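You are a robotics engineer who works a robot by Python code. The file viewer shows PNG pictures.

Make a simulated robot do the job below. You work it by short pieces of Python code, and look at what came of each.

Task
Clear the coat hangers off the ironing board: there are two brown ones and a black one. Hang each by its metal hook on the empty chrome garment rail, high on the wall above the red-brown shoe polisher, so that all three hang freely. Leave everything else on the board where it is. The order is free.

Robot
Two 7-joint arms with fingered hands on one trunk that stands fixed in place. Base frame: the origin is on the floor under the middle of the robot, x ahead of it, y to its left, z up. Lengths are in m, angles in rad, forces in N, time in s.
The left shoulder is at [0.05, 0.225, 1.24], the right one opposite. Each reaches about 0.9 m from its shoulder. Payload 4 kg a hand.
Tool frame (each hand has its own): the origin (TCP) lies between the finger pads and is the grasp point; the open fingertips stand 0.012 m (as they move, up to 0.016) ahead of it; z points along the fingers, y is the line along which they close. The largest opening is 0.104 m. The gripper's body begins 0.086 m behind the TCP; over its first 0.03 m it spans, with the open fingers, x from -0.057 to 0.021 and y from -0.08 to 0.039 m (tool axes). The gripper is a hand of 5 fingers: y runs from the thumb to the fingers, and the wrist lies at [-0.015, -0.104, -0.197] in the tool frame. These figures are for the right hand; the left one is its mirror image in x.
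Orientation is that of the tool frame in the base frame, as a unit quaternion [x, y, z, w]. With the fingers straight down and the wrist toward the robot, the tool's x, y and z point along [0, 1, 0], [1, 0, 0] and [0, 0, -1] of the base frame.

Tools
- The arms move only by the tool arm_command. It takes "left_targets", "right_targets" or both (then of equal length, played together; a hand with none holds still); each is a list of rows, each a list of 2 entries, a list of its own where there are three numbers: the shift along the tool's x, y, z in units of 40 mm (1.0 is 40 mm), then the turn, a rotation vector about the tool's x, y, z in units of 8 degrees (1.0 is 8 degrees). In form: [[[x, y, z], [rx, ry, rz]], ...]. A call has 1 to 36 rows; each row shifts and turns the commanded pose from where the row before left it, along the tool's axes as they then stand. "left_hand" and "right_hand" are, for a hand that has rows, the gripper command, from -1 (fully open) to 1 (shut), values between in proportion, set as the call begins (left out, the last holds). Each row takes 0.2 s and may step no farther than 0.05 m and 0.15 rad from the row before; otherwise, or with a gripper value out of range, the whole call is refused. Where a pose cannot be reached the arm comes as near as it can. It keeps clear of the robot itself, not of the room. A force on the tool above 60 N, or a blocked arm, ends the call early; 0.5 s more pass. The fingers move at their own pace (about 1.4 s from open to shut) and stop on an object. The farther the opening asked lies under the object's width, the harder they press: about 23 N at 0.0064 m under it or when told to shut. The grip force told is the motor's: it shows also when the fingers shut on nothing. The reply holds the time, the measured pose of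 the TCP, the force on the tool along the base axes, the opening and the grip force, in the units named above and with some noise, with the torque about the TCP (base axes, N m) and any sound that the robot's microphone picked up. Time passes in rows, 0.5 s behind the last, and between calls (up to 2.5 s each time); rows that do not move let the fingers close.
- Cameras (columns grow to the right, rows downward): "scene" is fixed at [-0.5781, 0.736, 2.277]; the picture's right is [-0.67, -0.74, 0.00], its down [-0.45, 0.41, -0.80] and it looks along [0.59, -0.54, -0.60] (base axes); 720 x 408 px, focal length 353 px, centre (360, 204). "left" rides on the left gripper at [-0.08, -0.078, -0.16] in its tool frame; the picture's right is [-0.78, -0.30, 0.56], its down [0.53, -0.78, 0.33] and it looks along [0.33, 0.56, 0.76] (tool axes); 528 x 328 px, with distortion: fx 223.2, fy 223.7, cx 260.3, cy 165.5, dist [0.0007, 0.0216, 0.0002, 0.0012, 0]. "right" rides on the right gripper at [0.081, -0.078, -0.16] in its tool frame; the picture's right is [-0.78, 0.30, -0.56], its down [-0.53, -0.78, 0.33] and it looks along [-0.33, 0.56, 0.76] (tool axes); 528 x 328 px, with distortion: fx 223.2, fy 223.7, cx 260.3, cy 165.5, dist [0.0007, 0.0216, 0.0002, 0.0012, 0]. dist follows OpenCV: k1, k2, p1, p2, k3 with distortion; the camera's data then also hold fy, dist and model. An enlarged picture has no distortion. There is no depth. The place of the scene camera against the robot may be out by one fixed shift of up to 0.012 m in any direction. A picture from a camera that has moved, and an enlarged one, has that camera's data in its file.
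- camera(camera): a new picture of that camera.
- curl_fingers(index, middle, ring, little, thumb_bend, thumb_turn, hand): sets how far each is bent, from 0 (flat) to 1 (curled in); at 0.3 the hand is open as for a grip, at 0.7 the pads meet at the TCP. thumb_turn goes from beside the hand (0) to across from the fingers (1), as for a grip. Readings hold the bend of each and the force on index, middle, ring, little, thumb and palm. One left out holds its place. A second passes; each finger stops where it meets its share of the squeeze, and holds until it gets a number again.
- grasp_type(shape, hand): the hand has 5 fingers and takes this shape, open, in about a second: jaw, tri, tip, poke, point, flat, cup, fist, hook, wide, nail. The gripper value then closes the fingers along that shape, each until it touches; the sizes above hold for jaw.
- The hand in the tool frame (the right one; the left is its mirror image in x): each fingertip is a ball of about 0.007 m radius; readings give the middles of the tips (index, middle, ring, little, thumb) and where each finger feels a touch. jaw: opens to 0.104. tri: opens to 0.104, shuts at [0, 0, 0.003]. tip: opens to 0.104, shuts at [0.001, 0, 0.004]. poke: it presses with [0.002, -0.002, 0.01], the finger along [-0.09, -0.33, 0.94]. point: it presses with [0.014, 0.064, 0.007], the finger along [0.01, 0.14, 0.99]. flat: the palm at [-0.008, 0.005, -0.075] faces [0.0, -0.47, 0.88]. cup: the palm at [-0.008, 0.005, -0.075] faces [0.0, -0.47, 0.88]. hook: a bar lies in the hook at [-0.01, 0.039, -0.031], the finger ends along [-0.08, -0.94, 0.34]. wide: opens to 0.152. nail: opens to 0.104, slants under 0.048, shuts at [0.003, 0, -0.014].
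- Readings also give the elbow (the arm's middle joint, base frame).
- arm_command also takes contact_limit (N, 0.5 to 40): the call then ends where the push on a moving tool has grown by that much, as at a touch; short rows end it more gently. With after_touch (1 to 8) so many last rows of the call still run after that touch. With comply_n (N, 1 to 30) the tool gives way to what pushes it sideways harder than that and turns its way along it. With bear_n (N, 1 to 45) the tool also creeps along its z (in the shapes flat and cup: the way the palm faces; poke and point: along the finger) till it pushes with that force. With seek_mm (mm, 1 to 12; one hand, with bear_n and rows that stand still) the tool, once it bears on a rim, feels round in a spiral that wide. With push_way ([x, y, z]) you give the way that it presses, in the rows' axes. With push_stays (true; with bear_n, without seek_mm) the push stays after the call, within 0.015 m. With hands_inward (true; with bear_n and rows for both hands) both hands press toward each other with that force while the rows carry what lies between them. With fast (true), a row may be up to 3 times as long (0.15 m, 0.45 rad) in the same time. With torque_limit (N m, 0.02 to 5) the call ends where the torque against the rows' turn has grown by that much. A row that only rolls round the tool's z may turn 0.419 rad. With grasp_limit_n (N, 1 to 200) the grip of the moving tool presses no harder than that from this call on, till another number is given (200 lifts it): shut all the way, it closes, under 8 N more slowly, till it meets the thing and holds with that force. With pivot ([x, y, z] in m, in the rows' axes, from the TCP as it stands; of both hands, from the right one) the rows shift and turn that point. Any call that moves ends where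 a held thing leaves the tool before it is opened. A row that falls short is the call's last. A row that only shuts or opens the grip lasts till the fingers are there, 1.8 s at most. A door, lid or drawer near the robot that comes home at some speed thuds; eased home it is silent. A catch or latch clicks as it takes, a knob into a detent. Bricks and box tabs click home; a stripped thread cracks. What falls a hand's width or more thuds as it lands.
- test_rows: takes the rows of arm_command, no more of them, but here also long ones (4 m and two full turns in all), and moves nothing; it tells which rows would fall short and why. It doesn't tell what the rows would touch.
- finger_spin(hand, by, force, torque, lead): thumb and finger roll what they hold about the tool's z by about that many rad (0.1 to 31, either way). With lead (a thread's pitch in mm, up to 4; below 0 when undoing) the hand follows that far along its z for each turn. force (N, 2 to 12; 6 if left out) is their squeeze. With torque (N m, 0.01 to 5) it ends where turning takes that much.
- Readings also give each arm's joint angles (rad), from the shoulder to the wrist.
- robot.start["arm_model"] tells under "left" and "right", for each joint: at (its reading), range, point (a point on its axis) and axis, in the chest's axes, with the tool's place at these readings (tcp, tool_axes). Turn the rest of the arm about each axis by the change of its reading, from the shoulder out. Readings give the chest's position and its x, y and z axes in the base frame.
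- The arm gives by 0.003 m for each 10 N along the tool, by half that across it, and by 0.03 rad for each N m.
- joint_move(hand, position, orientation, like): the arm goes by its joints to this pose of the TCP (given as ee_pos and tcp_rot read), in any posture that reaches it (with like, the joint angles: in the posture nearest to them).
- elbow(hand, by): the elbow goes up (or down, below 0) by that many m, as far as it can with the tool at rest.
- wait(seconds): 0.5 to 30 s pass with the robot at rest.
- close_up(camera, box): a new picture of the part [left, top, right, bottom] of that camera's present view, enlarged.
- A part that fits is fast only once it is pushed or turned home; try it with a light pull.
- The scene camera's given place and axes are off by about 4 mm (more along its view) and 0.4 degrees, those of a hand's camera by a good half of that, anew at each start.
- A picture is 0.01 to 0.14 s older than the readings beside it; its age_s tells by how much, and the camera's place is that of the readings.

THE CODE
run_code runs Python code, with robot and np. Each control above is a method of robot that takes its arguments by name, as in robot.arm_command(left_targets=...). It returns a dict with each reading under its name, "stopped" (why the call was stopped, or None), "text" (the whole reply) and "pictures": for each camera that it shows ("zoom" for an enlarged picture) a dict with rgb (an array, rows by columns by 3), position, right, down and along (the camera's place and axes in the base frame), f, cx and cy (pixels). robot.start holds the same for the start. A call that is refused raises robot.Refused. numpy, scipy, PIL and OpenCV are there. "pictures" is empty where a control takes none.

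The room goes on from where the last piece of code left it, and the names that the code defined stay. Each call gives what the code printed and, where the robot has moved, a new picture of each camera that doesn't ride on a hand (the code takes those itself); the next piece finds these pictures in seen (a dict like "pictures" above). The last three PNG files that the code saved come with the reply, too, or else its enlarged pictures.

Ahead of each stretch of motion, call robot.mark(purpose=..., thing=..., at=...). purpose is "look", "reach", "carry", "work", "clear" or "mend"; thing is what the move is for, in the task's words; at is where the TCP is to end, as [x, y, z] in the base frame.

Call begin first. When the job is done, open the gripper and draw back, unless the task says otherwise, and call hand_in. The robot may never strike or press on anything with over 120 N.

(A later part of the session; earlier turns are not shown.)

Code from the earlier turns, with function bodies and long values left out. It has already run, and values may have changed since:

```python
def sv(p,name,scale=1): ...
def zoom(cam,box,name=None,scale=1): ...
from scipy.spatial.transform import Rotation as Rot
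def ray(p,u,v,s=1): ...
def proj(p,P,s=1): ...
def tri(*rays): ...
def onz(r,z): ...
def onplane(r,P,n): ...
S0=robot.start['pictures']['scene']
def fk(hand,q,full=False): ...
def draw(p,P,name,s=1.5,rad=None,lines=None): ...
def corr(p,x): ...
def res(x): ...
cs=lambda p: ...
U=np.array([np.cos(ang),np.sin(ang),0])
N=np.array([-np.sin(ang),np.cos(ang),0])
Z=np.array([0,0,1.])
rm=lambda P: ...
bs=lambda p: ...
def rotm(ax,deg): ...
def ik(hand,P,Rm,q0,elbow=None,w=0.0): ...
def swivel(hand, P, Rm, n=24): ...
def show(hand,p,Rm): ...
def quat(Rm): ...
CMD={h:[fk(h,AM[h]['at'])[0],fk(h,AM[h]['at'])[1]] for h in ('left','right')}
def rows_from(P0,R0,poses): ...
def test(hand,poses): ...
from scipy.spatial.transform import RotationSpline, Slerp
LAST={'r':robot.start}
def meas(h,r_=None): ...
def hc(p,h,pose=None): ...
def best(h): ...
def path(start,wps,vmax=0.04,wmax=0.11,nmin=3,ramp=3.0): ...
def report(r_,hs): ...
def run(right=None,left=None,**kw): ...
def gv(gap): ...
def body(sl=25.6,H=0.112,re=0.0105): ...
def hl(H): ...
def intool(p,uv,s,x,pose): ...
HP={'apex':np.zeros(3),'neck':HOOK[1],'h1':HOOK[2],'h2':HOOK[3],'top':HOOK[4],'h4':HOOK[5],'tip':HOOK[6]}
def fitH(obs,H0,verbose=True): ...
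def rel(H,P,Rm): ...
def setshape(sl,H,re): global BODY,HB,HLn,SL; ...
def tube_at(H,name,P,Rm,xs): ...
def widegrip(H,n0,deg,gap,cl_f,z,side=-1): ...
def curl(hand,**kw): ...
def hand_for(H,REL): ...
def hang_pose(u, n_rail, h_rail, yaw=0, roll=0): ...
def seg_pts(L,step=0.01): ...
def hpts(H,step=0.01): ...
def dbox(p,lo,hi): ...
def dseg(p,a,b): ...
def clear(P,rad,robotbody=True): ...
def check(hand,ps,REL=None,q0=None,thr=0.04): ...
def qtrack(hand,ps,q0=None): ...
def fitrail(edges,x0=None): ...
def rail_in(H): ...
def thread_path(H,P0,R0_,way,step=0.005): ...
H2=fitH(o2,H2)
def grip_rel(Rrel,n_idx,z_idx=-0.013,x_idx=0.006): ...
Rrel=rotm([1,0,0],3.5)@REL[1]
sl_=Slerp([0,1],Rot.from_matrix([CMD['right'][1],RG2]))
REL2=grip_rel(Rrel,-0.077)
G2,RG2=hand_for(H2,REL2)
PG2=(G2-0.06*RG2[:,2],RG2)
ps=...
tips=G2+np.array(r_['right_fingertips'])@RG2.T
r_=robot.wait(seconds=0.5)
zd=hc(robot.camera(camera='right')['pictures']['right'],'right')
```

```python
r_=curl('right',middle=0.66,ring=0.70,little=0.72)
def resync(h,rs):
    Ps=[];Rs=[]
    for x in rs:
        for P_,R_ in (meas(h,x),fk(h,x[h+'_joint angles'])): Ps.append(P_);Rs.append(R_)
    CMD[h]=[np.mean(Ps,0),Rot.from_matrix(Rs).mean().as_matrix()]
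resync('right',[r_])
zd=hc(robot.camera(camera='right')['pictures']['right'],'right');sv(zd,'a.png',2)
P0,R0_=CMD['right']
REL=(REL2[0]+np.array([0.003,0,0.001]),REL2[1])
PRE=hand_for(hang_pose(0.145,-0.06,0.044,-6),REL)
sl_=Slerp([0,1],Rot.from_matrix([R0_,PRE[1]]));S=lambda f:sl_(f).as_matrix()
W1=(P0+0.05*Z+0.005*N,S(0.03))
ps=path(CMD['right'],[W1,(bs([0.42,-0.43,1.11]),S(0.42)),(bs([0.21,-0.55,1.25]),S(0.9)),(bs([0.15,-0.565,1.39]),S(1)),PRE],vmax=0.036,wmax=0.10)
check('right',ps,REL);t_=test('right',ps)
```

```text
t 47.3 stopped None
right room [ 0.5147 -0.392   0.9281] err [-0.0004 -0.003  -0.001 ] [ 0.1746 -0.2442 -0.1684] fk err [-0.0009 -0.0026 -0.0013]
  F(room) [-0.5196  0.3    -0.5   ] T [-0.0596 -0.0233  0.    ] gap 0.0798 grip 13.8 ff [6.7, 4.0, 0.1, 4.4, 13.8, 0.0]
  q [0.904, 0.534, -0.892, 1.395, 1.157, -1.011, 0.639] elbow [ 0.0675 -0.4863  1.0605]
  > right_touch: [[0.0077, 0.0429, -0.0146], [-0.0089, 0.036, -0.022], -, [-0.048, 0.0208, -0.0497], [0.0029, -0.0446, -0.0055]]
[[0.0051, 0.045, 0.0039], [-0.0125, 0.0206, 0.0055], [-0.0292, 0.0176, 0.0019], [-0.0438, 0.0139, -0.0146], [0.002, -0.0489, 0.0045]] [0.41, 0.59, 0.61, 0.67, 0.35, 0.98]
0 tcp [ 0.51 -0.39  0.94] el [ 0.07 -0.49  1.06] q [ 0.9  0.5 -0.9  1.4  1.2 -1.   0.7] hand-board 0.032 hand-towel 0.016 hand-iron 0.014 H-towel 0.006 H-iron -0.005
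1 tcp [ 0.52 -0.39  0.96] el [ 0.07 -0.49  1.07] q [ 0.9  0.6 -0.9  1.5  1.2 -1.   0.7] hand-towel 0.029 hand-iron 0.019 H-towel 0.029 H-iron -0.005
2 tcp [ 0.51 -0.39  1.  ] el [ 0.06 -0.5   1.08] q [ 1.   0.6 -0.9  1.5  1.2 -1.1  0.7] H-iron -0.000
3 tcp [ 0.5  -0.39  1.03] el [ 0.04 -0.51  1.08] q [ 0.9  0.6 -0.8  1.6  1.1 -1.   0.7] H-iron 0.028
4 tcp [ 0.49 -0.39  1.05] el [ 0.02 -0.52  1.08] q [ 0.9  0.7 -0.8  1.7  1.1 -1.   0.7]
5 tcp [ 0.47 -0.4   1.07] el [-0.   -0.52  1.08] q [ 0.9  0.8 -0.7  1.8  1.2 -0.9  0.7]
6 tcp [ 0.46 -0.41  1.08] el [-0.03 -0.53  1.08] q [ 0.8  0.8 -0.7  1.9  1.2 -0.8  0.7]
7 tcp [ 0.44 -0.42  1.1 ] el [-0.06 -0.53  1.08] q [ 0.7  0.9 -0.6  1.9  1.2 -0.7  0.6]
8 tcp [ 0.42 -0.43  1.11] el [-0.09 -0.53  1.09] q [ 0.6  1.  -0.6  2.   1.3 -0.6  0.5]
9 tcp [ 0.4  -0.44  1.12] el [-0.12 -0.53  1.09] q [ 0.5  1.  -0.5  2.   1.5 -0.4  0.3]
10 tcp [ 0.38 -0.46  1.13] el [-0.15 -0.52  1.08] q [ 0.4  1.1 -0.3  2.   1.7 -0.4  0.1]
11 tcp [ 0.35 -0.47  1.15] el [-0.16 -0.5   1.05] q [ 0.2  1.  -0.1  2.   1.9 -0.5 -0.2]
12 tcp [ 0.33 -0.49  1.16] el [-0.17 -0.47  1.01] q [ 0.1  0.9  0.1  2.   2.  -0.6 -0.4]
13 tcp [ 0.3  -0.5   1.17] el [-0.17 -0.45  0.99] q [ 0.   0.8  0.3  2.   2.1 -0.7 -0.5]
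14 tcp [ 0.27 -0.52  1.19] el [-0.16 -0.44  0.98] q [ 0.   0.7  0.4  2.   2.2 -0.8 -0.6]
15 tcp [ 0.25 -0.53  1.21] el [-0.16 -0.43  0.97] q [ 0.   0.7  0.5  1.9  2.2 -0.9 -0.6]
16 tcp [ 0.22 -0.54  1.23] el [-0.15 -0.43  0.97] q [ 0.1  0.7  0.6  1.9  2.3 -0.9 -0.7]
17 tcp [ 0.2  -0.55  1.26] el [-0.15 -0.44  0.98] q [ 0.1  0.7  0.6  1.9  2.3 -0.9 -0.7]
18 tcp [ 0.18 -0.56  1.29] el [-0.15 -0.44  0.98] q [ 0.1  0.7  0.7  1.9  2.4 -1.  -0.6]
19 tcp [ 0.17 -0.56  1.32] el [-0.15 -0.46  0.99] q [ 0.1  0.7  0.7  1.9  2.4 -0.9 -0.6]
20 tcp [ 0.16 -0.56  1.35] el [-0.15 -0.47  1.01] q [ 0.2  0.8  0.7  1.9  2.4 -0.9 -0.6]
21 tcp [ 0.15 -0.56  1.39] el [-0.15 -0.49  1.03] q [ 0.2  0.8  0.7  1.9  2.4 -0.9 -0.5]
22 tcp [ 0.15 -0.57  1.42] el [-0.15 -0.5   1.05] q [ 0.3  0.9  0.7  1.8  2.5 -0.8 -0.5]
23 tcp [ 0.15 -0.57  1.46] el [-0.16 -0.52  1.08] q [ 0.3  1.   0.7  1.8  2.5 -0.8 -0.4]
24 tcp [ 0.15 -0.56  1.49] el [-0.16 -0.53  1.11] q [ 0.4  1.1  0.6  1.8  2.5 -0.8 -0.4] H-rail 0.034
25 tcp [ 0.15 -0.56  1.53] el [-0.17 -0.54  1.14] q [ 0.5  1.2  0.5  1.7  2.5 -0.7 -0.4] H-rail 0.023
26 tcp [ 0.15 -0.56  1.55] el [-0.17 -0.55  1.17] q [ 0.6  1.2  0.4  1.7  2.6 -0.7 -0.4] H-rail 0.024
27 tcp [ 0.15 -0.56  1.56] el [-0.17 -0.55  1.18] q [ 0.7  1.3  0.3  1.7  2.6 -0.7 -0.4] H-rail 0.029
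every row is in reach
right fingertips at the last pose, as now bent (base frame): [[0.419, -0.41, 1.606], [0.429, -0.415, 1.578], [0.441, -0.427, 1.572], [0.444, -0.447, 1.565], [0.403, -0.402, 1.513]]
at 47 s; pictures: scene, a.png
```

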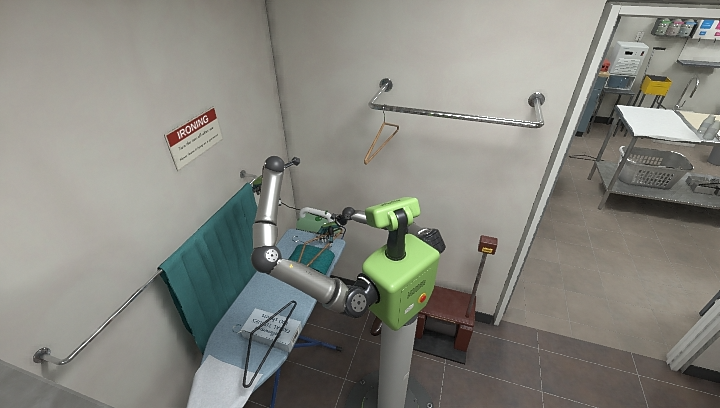

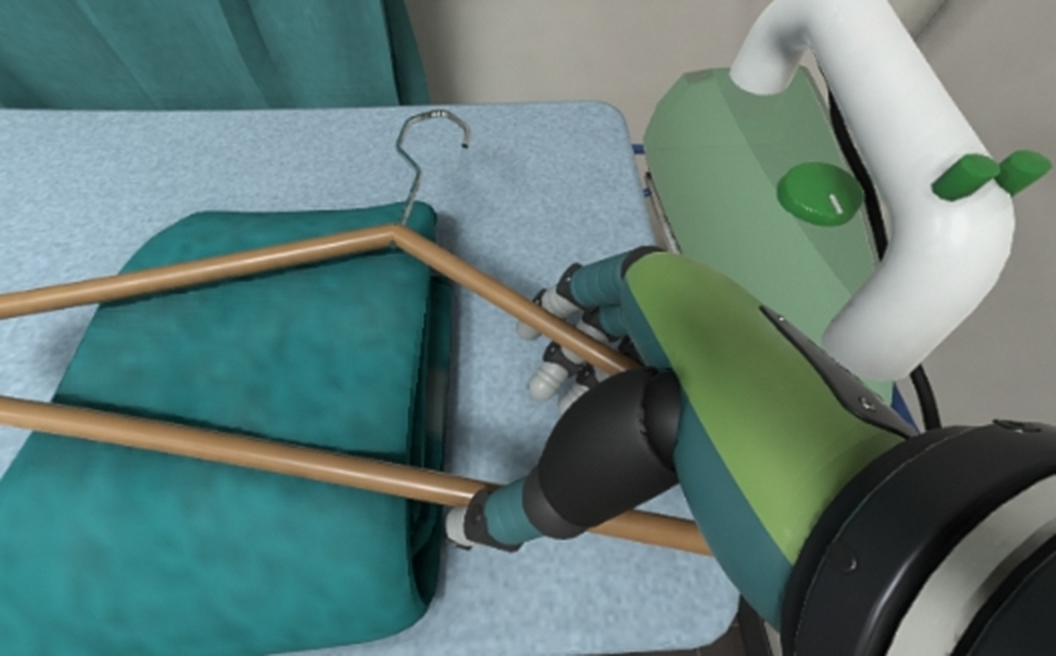

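```python
robot.mark(purpose='carry',thing='second brown coat hanger',at=[float(v) for v in hand_for(hang_pose(0.145,0,0.076,-6),REL)[0]])
psA=path(CMD['right'],[W1,(bs([0.46,-0.41,1.08]),S(0.27))],vmax=0.03,wmax=0.09)
r_=run(right=psA)
print(r_['right_fingertips'],r_['right_bend'])
ze=cs(zoom('scene',[275,185,375,280],'b.png',1.5))
zd=hc(robot.camera(camera='right')['pictures']['right'],'right');sv(zd,'a.png',2)
```

```text
t 49.5 stopped None
right room [ 0.4602 -0.4095  1.0821] err [0.0002 0.0005 0.0021] [-0.195   0.2266 -0.3415] fk err [-0.0004  0.0006  0.0021]
  F(room) [-0.3634 -0.8294 -0.5   ] T [-0.036  -0.0023  0.02  ] gap 0.0798 grip 14.0 ff [6.6, 3.8, 0.0, 4.4, 13.8, 0.1]
  q [0.824, 0.829, -0.705, 1.845, 1.192, -0.801, 0.674] elbow [-0.0308 -0.529   1.0834]
  > right_touch: [[0.0082, 0.0435, -0.0145], [-0.0087, 0.0356, -0.0226], -, [-0.0488, 0.0214, -0.0503], [0.0021, -0.0435, -0.0063]]
  > right joints allow a turn about the tool's z of: [2.618, -3.142]
[[0.0051, 0.045, 0.0039], [-0.0125, 0.0206, 0.0055], [-0.0292, 0.0176, 0.0019], [-0.0429, 0.014, -0.0139], [0.002, -0.0489, 0.0045]] [0.41, 0.59, 0.61, 0.67, 0.35, 0.98]
at 50 s; pictures: scene, b.png, a.png
```

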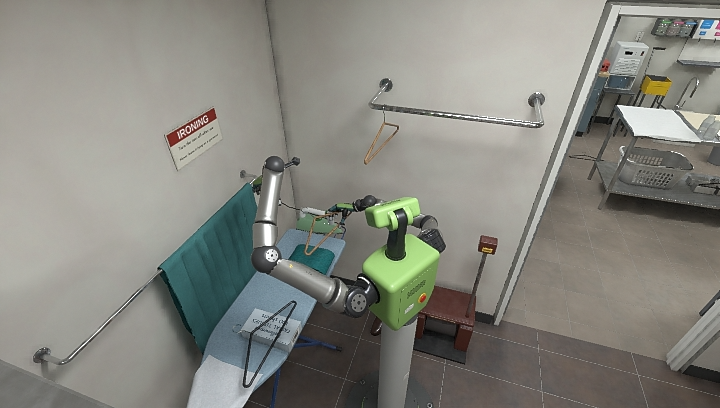

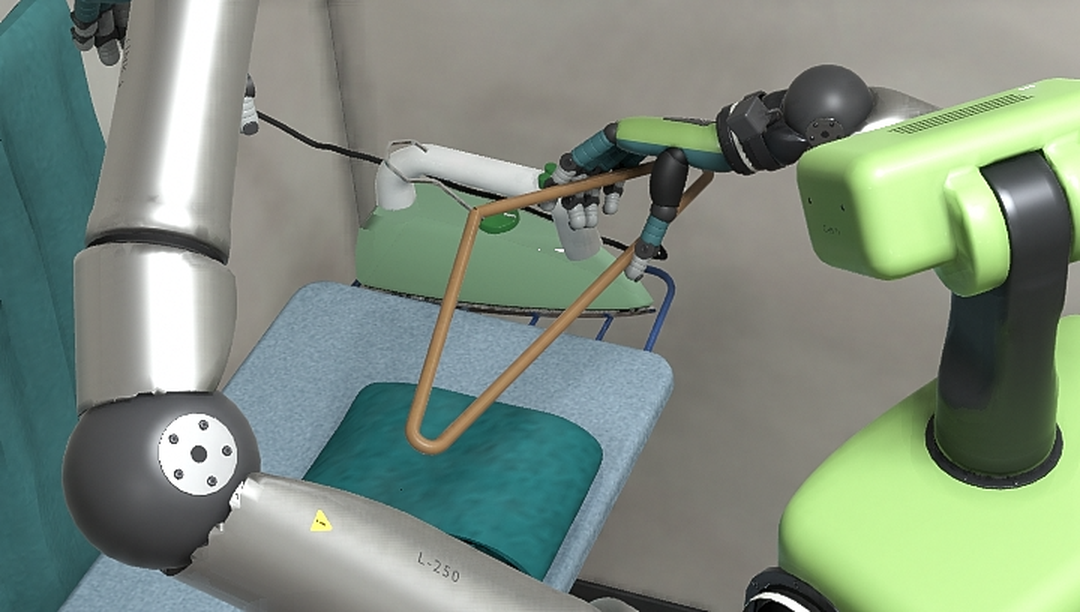

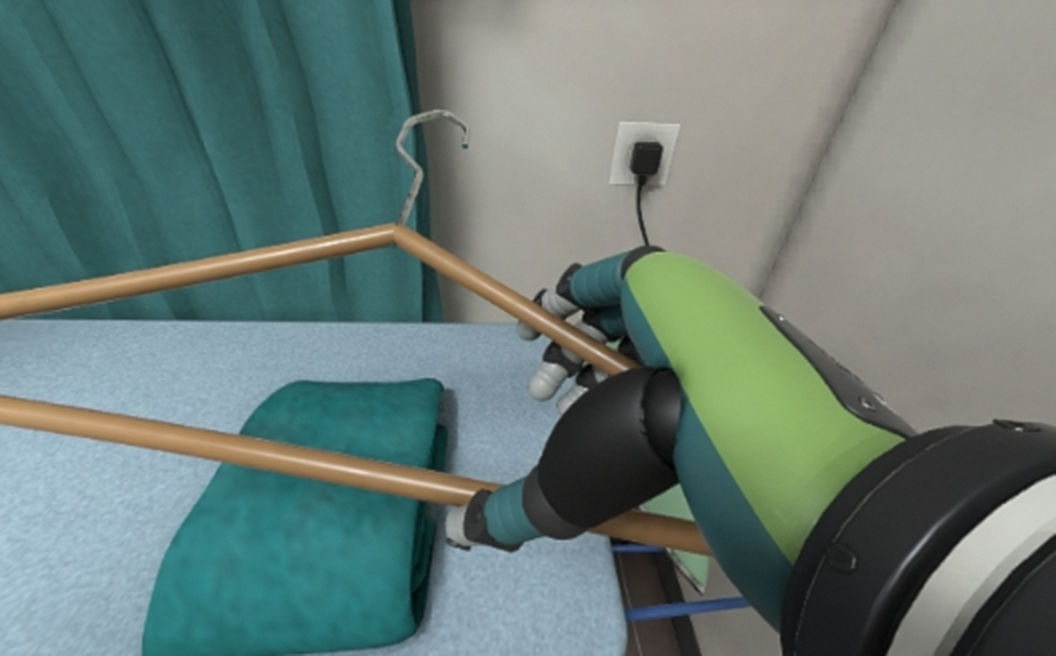

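```python
ob=[(zd,2,'apex',(397,236)),(zd,2,'neck',(420,173)),(zd,2,'h1',(400,146)),(zd,2,'top',(444,112)),(zd,2,'tip',(465,146)),(zd,2,'shP',(10,305)),(zd,2,'shM',(500,295)),(zd,2,'shM',(610,362)),(zd,2,'bar',(10,411)),(zd,2,'bar',(440,488)),(zd,2,'bar',(670,531)),
(ze,1.5,'apex',(475,213)),(ze,1.5,'tip',(426,151)),(ze,1.5,'neck',(435,181)),(ze,1.5,'shP',(426,380)),(ze,1.5,'bar',(480,403)),(ze,1.5,'bar',(600,284)),(ze,1.5,'shM',(600,181)),(ze,1.5,'endP',(426,447))]
P,Rm=best('right');H2=fitH(ob,(P+Rm@REL[0],Rm@REL[1]));REL=rel(H2,P,Rm);print(REL)
PRE=hand_for(hang_pose(0.15,-0.058,0.044,-6),REL)
sl_=Slerp([0,1],Rot.from_matrix([CMD['right'][1],PRE[1]]))
psB=path(CMD['right'],[(bs([0.22,-0.545,1.24]),S(0.85)),(bs([0.152,-0.565,1.39]),S(1)),PRE],vmax=0.036,wmax=0.10)
check('right',psB,REL);t_=test('right',psB)
```

```text
apex [ 0.5355 -0.3513  1.1268] n [0.1955 0.9799 0.0406] h [ 0.8784 -0.1934  0.4371] rms mm 0.57 max 1.34
(array([0.0805, 0.0621, 0.0275]), array([[ 0.8277,  0.1907, -0.5278],
       [-0.1299,  0.9801,  0.1504],
       [ 0.546 , -0.0559,  0.8359]]))
0 tcp [ 0.45 -0.42  1.08] el [-0.04 -0.53  1.08] q [ 0.8  0.9 -0.7  1.9  1.2 -0.8  0.7]
1 tcp [ 0.43 -0.43  1.09] el [-0.07 -0.54  1.09] q [ 0.7  0.9 -0.6  1.9  1.3 -0.7  0.6]
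2 tcp [ 0.41 -0.44  1.1 ] el [-0.1  -0.54  1.1 ] q [ 0.6  1.  -0.6  1.9  1.4 -0.6  0.5]
3 tcp [ 0.39 -0.46  1.11] el [-0.14 -0.54  1.1 ] q [ 0.5  1.1 -0.5  2.   1.6 -0.4  0.3]
4 tcp [ 0.36 -0.47  1.12] el [-0.16 -0.52  1.09] q [ 0.3  1.1 -0.3  2.   1.8 -0.4 -0. ]
5 tcp [ 0.34 -0.48  1.14] el [-0.18 -0.5   1.06] q [ 0.1  1.  -0.   2.   1.9 -0.5 -0.2]
6 tcp [ 0.32 -0.5   1.15] el [-0.18 -0.47  1.03] q [ 0.1  0.9  0.2  2.   2.  -0.6 -0.4]
7 tcp [ 0.29 -0.51  1.17] el [-0.18 -0.45  1.  ] q [ 0.   0.8  0.3  2.   2.1 -0.7 -0.5]
8 tcp [ 0.27 -0.52  1.19] el [-0.17 -0.44  0.99] q [ 0.   0.7  0.4  2.   2.2 -0.8 -0.6]
9 tcp [ 0.25 -0.53  1.21] el [-0.17 -0.43  0.98] q [ 0.   0.7  0.5  1.9  2.2 -0.9 -0.7]
10 tcp [ 0.23 -0.54  1.23] el [-0.16 -0.43  0.98] q [ 0.   0.7  0.6  1.9  2.3 -0.9 -0.7]
11 tcp [ 0.21 -0.55  1.26] el [-0.16 -0.44  0.98] q [ 0.1  0.7  0.6  1.9  2.3 -0.9 -0.7]
12 tcp [ 0.19 -0.56  1.29] el [-0.15 -0.45  0.99] q [ 0.1  0.7  0.7  1.9  2.4 -0.9 -0.7]
13 tcp [ 0.17 -0.56  1.32] el [-0.15 -0.46  1.  ] q [ 0.1  0.8  0.7  1.9  2.4 -0.9 -0.6]
14 tcp [ 0.16 -0.56  1.35] el [-0.15 -0.47  1.01] q [ 0.2  0.8  0.7  1.9  2.4 -0.9 -0.6]
15 tcp [ 0.15 -0.56  1.39] el [-0.16 -0.49  1.03] q [ 0.2  0.9  0.7  1.9  2.4 -0.9 -0.5]
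16 tcp [ 0.15 -0.57  1.42] el [-0.16 -0.51  1.06] q [ 0.3  1.   0.7  1.8  2.5 -0.9 -0.5]
17 tcp [ 0.15 -0.57  1.46] el [-0.16 -0.52  1.09] q [ 0.3  1.   0.7  1.8  2.5 -0.8 -0.5]
18 tcp [ 0.15 -0.57  1.49] el [-0.17 -0.53  1.12] q [ 0.4  1.1  0.6  1.8  2.5 -0.8 -0.4] H-rail 0.033
19 tcp [ 0.15 -0.57  1.53] el [-0.17 -0.54  1.16] q [ 0.5  1.2  0.4  1.7  2.6 -0.7 -0.4] H-rail 0.022
20 tcp [ 0.16 -0.57  1.55] el [-0.17 -0.55  1.18] q [ 0.7  1.3  0.3  1.7  2.6 -0.7 -0.4] hand-hungA 0.038 H-rail 0.023
21 tcp [ 0.16 -0.57  1.56] el [-0.17 -0.55  1.19] q [ 0.8  1.3  0.2  1.6  2.6 -0.7 -0.4] H-rail 0.027
every row is in reach
right fingertips at the last pose, as now bent (base frame): [[0.425, -0.409, 1.605], [0.435, -0.416, 1.577], [0.447, -0.428, 1.572], [0.449, -0.448, 1.566], [0.41, -0.405, 1.512]]
at 50 s; pictures: scene
```

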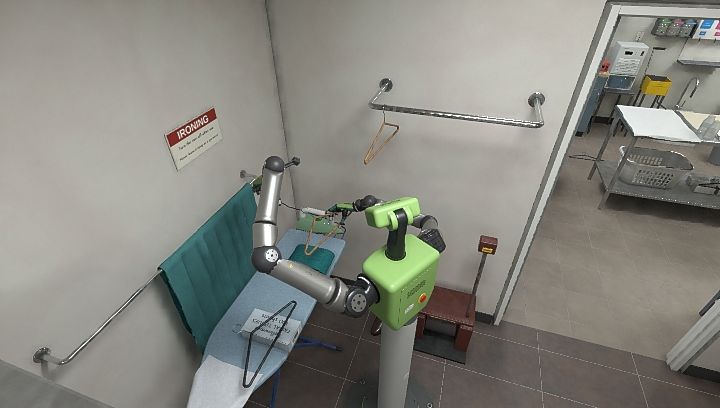

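```python
r_=run(right=psB)
print(r_['right_fingertips'],r_['right_bend'])
P,Rm=best('right');H2=(P+Rm@REL[0],Rm@REL[1])
def hookzooms(H,hand='right'):
    c=proj(cs(S0),H[0]+H[1]@[0,0.045,0])[0]
    z_s=cs(zoom('scene',[int(c[0]-24),int(c[1]-15),int(c[0]+24),int(c[1]+15)],'a.png',1.5))
    full=hc(robot.camera(camera=hand)['pictures'][hand],hand);sv(full,'c.png',2)
    c=proj(full,H[0]+H[1]@[-0.025,0.045,0])[0]
    z_h=hc(zoom(hand,[int(c[0]-60),max(0,int(c[1]-48)),int(c[0]+60),int(c[1]+48)],'b.png',2),hand)
    return z_s,z_h,full
ze2,zd3,zd=hookzooms(H2)
ze=cs(zoom('scene',[360,85,460,185]))
for k in HP: print(k,proj(zd3,H2[0]+H2[1]@HP[k],2).round(),proj(ze2,H2[0]+H2[1]@HP[k],1.5).round())
```

```text
t 54.4 stopped None
right room [ 0.1556 -0.5677  1.5597] err [-0.0029  0.0002 -0.0004] [-0.0027 -0.2113 -0.1023] fk err [-0.0031  0.0001  0.0008]
  F(room) [ 0.7562 -0.0902 -0.5   ] T [-0.041 -0.011 -0.01 ] gap 0.0794 grip 13.2 ff [6.3, 3.2, 0.0, 3.8, 13.4, 0.0]
  q [0.829, 1.216, 0.265, 1.644, 2.442, -0.766, -0.311] elbow [-0.1482 -0.5532  1.1747]
  > right_touch: [[0.0087, 0.0423, -0.0148], [-0.0088, 0.0355, -0.0216], -, [-0.0492, 0.0202, -0.0485], [0.0028, -0.0443, -0.006]]
  > right joints allow a turn about the tool's z of: [3.316, -1.745]
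[[0.0057, 0.0446, 0.004], [-0.0125, 0.0206, 0.0055], [-0.0292, 0.0176, 0.0019], [-0.0441, 0.014, -0.0141], [0.002, -0.0489, 0.0045]] [0.41, 0.6, 0.61, 0.67, 0.35, 0.98]
apex [[289. 535.]] [[547. 522.]]
neck [[371. 316.]] [[560. 328.]]
h1 [[292. 227.]] [[536. 284.]]
h2 [[328. 139.]] [[543. 186.]]
top [[449. 109.]] [[575. 104.]]
h4 [[537. 166.]] [[599. 125.]]
tip [[524. 224.]] [[596. 186.]]
at 54 s; pictures: scene, a.png, c.png, b.png
```

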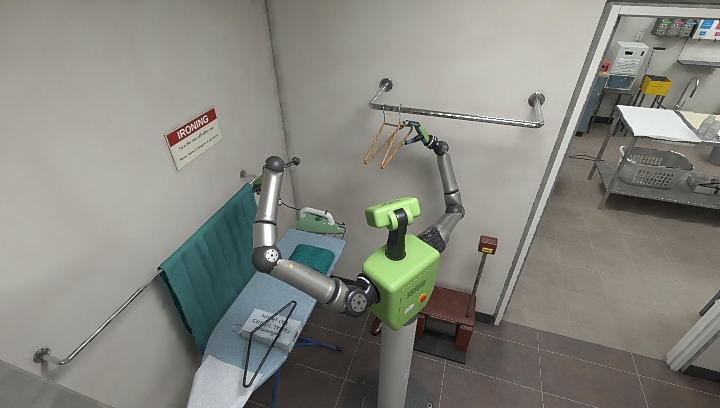

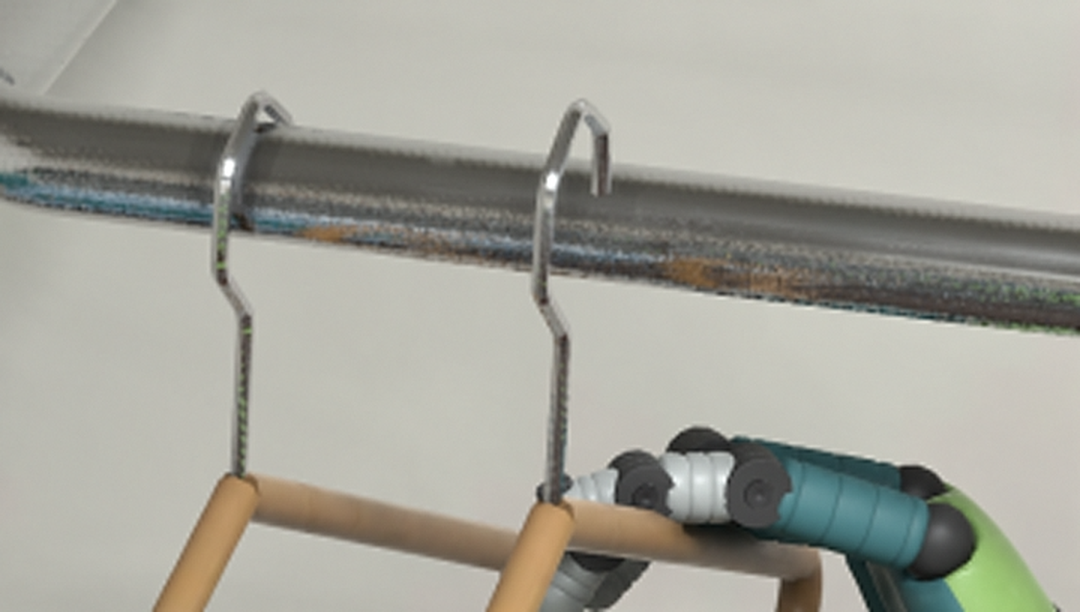

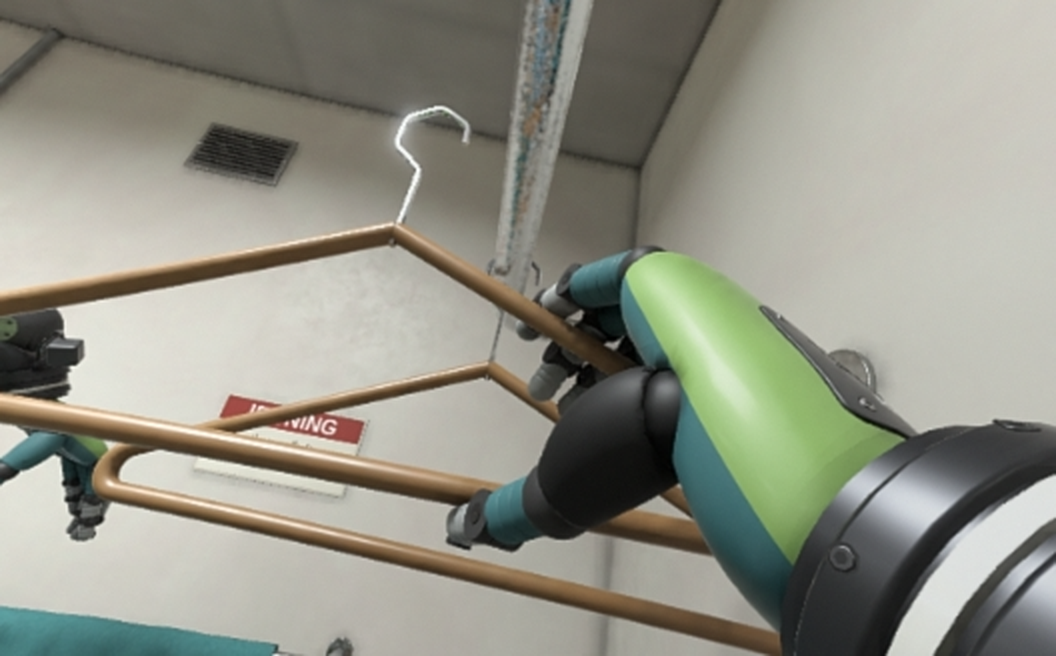

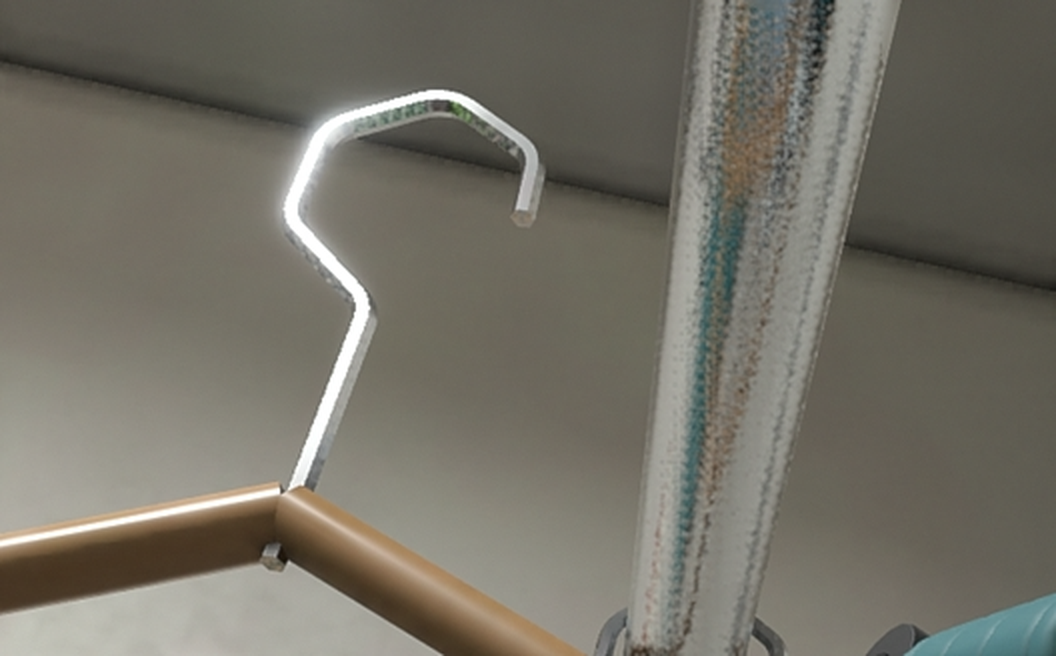

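```python
ed=[(zd3,2,(692,20)),(zd3,2,(633,570)),(zd3,2,(895,20)),(zd3,2,(766,570)),(zd3,2,(668,205)),(zd3,2,(846,243)),(ze2,1.5,(400,138)),(ze2,1.5,(400,254)),(ze2,1.5,(1000,208)),(ze2,1.5,(1000,329))]
xr2=fitrail(ed)
hk={'neck':((365,310),(562,334)),'h1':((295,216),(540,296)),'h2':((330,134),(549,184)),'top':((445,101),(582,104)),'h4':((534,162),(602,133)),'tip':((524,217),(600,194)),'apex':((284,520),(553,521))}
for k,(a,b) in hk.items():
    P_,e=tri(ray(zd3,*a,2),ray(ze2,*b,1.5));print(k,rm(P_),e, 'rel rail',rm(P_)[1:]-xr2[:2])
ob=[(zd3,2,k,a) for k,(a,b) in hk.items()]+[(ze2,1.5,k,b) for k,(a,b) in hk.items()]+[(zd,2,'shP',(10,301)),(zd,2,'shM',(500,294)),(zd,2,'bar',(10,409)),(zd,2,'bar',(440,488)),(ze2,1.5,'shP',(517,605))]
H2=fitH(ob,H2)
RAILN,RAILZ=xr2[:2];print(rail_in(H2))
```

```text
rail N,z,r [-0.5506  1.6791  0.0122] res [-0.06 -0.33 -0.37  0.17  0.44  0.24  0.17 -0.47 -0.21  0.42]
neck [ 0.1522 -0.4924  1.6778] [0.0004 0.0004] rel rail [ 0.0582 -0.0013]
h1 [ 0.1533 -0.4758  1.6935] [0.0015 0.0015] rel rail [0.0748 0.0144]
h2 [ 0.154  -0.4758  1.7161] [0.0002 0.0002] rel rail [0.0748 0.037 ]
top [ 0.1516 -0.4928  1.727 ] [0.0002 0.0002] rel rail [0.0578 0.0479]
h4 [ 0.15   -0.5107  1.7148] [0.0004 0.0004] rel rail [0.0399 0.0357]
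tip [ 0.1496 -0.512   1.7013] [0.0007 0.0007] rel rail [0.0386 0.0223]
apex [ 0.1516 -0.4924  1.6358] [0.0003 0.0003] rel rail [ 0.0582 -0.0433]
apex [ 0.1514 -0.4926  1.6347] n [0.1146 0.9934 0.004 ] h [ 0.0073 -0.0049  1.    ] rms mm 0.59 max 1.66
[-0.0581  0.0446 -0.    ]
at 54 s; pictures: none, as the robot has not moved
```

```python
WAY=[(-0.034,0.0447),(-0.019,0.0478),(-0.0098,0.0552),(-0.0025,0.0632),(0,0.071),(0,0.0748)]
ps=thread_path(H2,*CMD['right'],WAY)
r_=run(right=ps,contact_limit=3)
print(len(ps),r_['right_fingertips'])
P,Rm=best('right');Hn=(P+Rm@REL[0],Rm@REL[1])
ze2,zd3,zd=hookzooms(Hn)
```

```text
t 57.9 stopped None
right room [ 0.149  -0.6256  1.5305] err [-0.0026 -0.      0.0009] [-0.1572 -0.1951 -0.0563] fk err [-0.0023 -0.      0.0002]
  F(room) [0.6964 0.4062 0.1   ] T [0.087  0.0306 0.01  ] gap 0.0793 grip 13.5 ff [7.2, 3.4, 0.0, 3.3, 12.9, 0.0]
  q [0.848, 1.122, 0.312, 1.471, 2.416, -0.951, -0.41] elbow [-0.1219 -0.5575  1.1566]
  > right_touch: [[0.0073, 0.0439, -0.0156], [-0.0088, 0.0359, -0.0217], -, [-0.0489, 0.0212, -0.0495], [0.0026, -0.0433, -0.006]]
  > right joints allow a turn about the tool's z of: [3.142, -1.396]
15 [[0.0057, 0.0446, 0.004], [-0.0125, 0.0206, 0.0055], [-0.0292, 0.0176, 0.0019], [-0.0441, 0.014, -0.0141], [0.002, -0.0489, 0.0045]]
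at 58 s; pictures: scene, a.png, c.png, b.png
```

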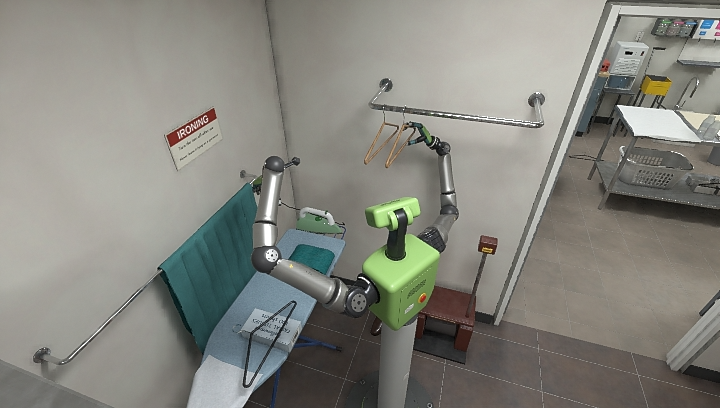

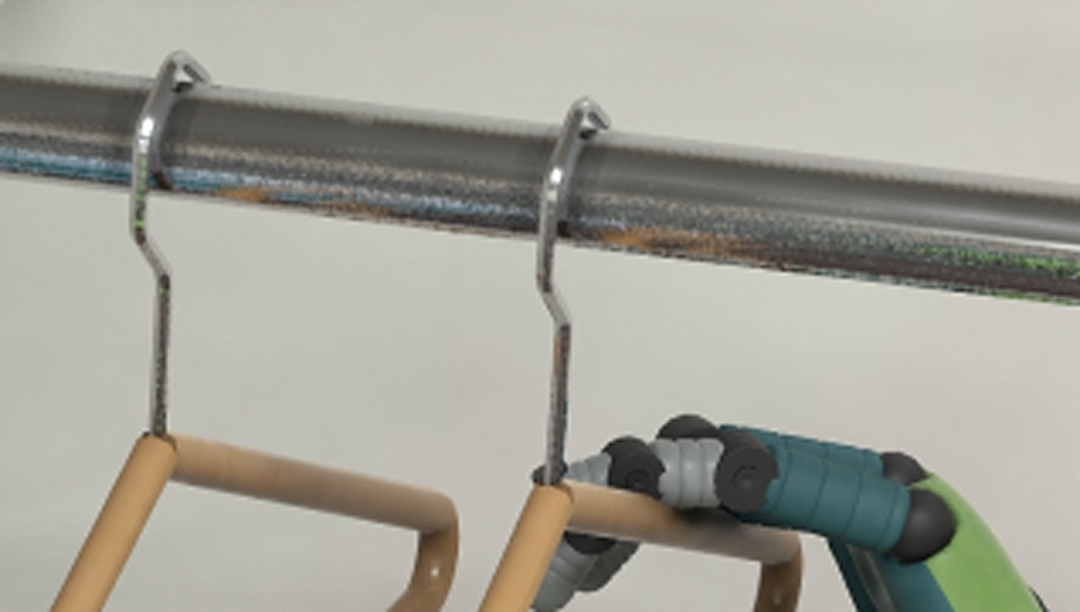

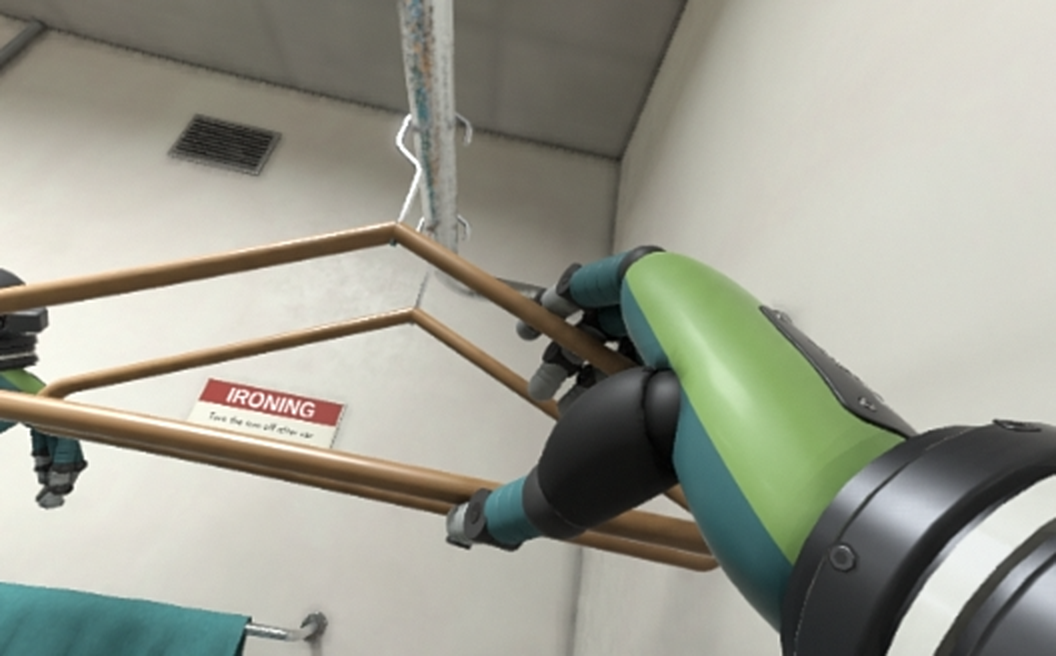

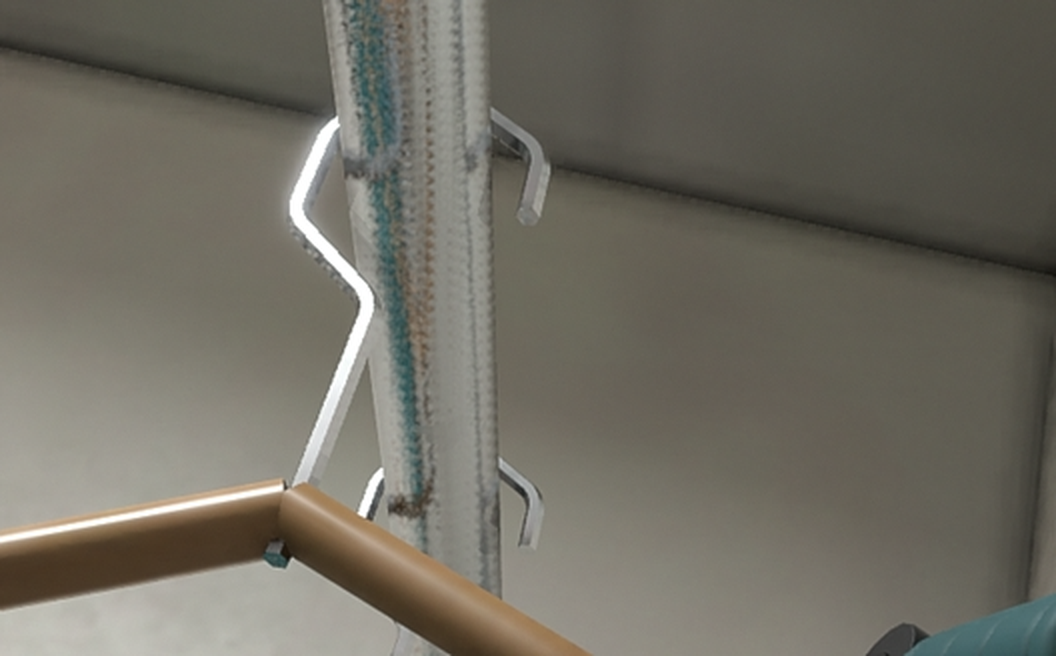

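```python
P0,R0_=CMD['right']
OUT=(P0-0.07*U+0.005*Z-0.004*N,R0_)
robot.mark(purpose='clear',thing='second brown coat hanger',at=[float(v) for v in OUT[0]])
r_=run(right=[(P0,R0_)],right_hand=-1.0);rA=r_
if r_['right_finger_gap']>0.098 and max(r_['right_finger forces'])<1.5:
    r_=run(right=path(CMD['right'],[OUT],vmax=0.02))
ze=cs(zoom('scene',[355,80,455,180],'a.png',1.5))
zd=hc(robot.camera(camera='right')['pictures']['right'],'right');sv(zd,'b.png',2)
zp=cs(zoom('scene',[440,225,520,340],'c.png',1.5))
```

```text
t 59.8 stopped None
right room [ 0.1491 -0.6256  1.5304] err [-0.0025  0.      0.0008] [-0.1262 -0.1179  0.0211] fk err [-0.0028  0.0006  0.0006]
  F(room) [-0.8062  0.0036 -0.5   ] T [-0.0237 -0.021   0.05  ] gap 0.1019 grip 0.1 ff [0.0, 0.1, 0.0, 0.1, 0.1, 0.0]
  q [0.85, 1.122, 0.312, 1.471, 2.416, -0.953, -0.41] elbow [-0.1219 -0.5575  1.1566]
  > right joints allow a turn about the tool's z of: [3.142, -1.396]
t 61.4 stopped None
right room [ 0.0804 -0.6277  1.5353] err [-0.0011  0.0019  0.0007] [-0.1262 -0.1179  0.0211] fk err [-0.0018  0.0021  0.0003]
  F(room) [-0.1062  1.216  -0.5   ] T [0.0163 0.0483 0.    ] gap 0.1017 grip 0.0 ff [0.1, 0.1, 0.0, 0.0, 0.0, 0.0]
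  q [0.735, 1.168, 0.539, 1.452, 2.419, -1.072, -0.33] elbow [-0.1459 -0.5511  1.1556]
  > right joints allow a turn about the tool's z of: [2.967, -1.222]
at 61 s; pictures: scene, a.png, b.png, c.png
```

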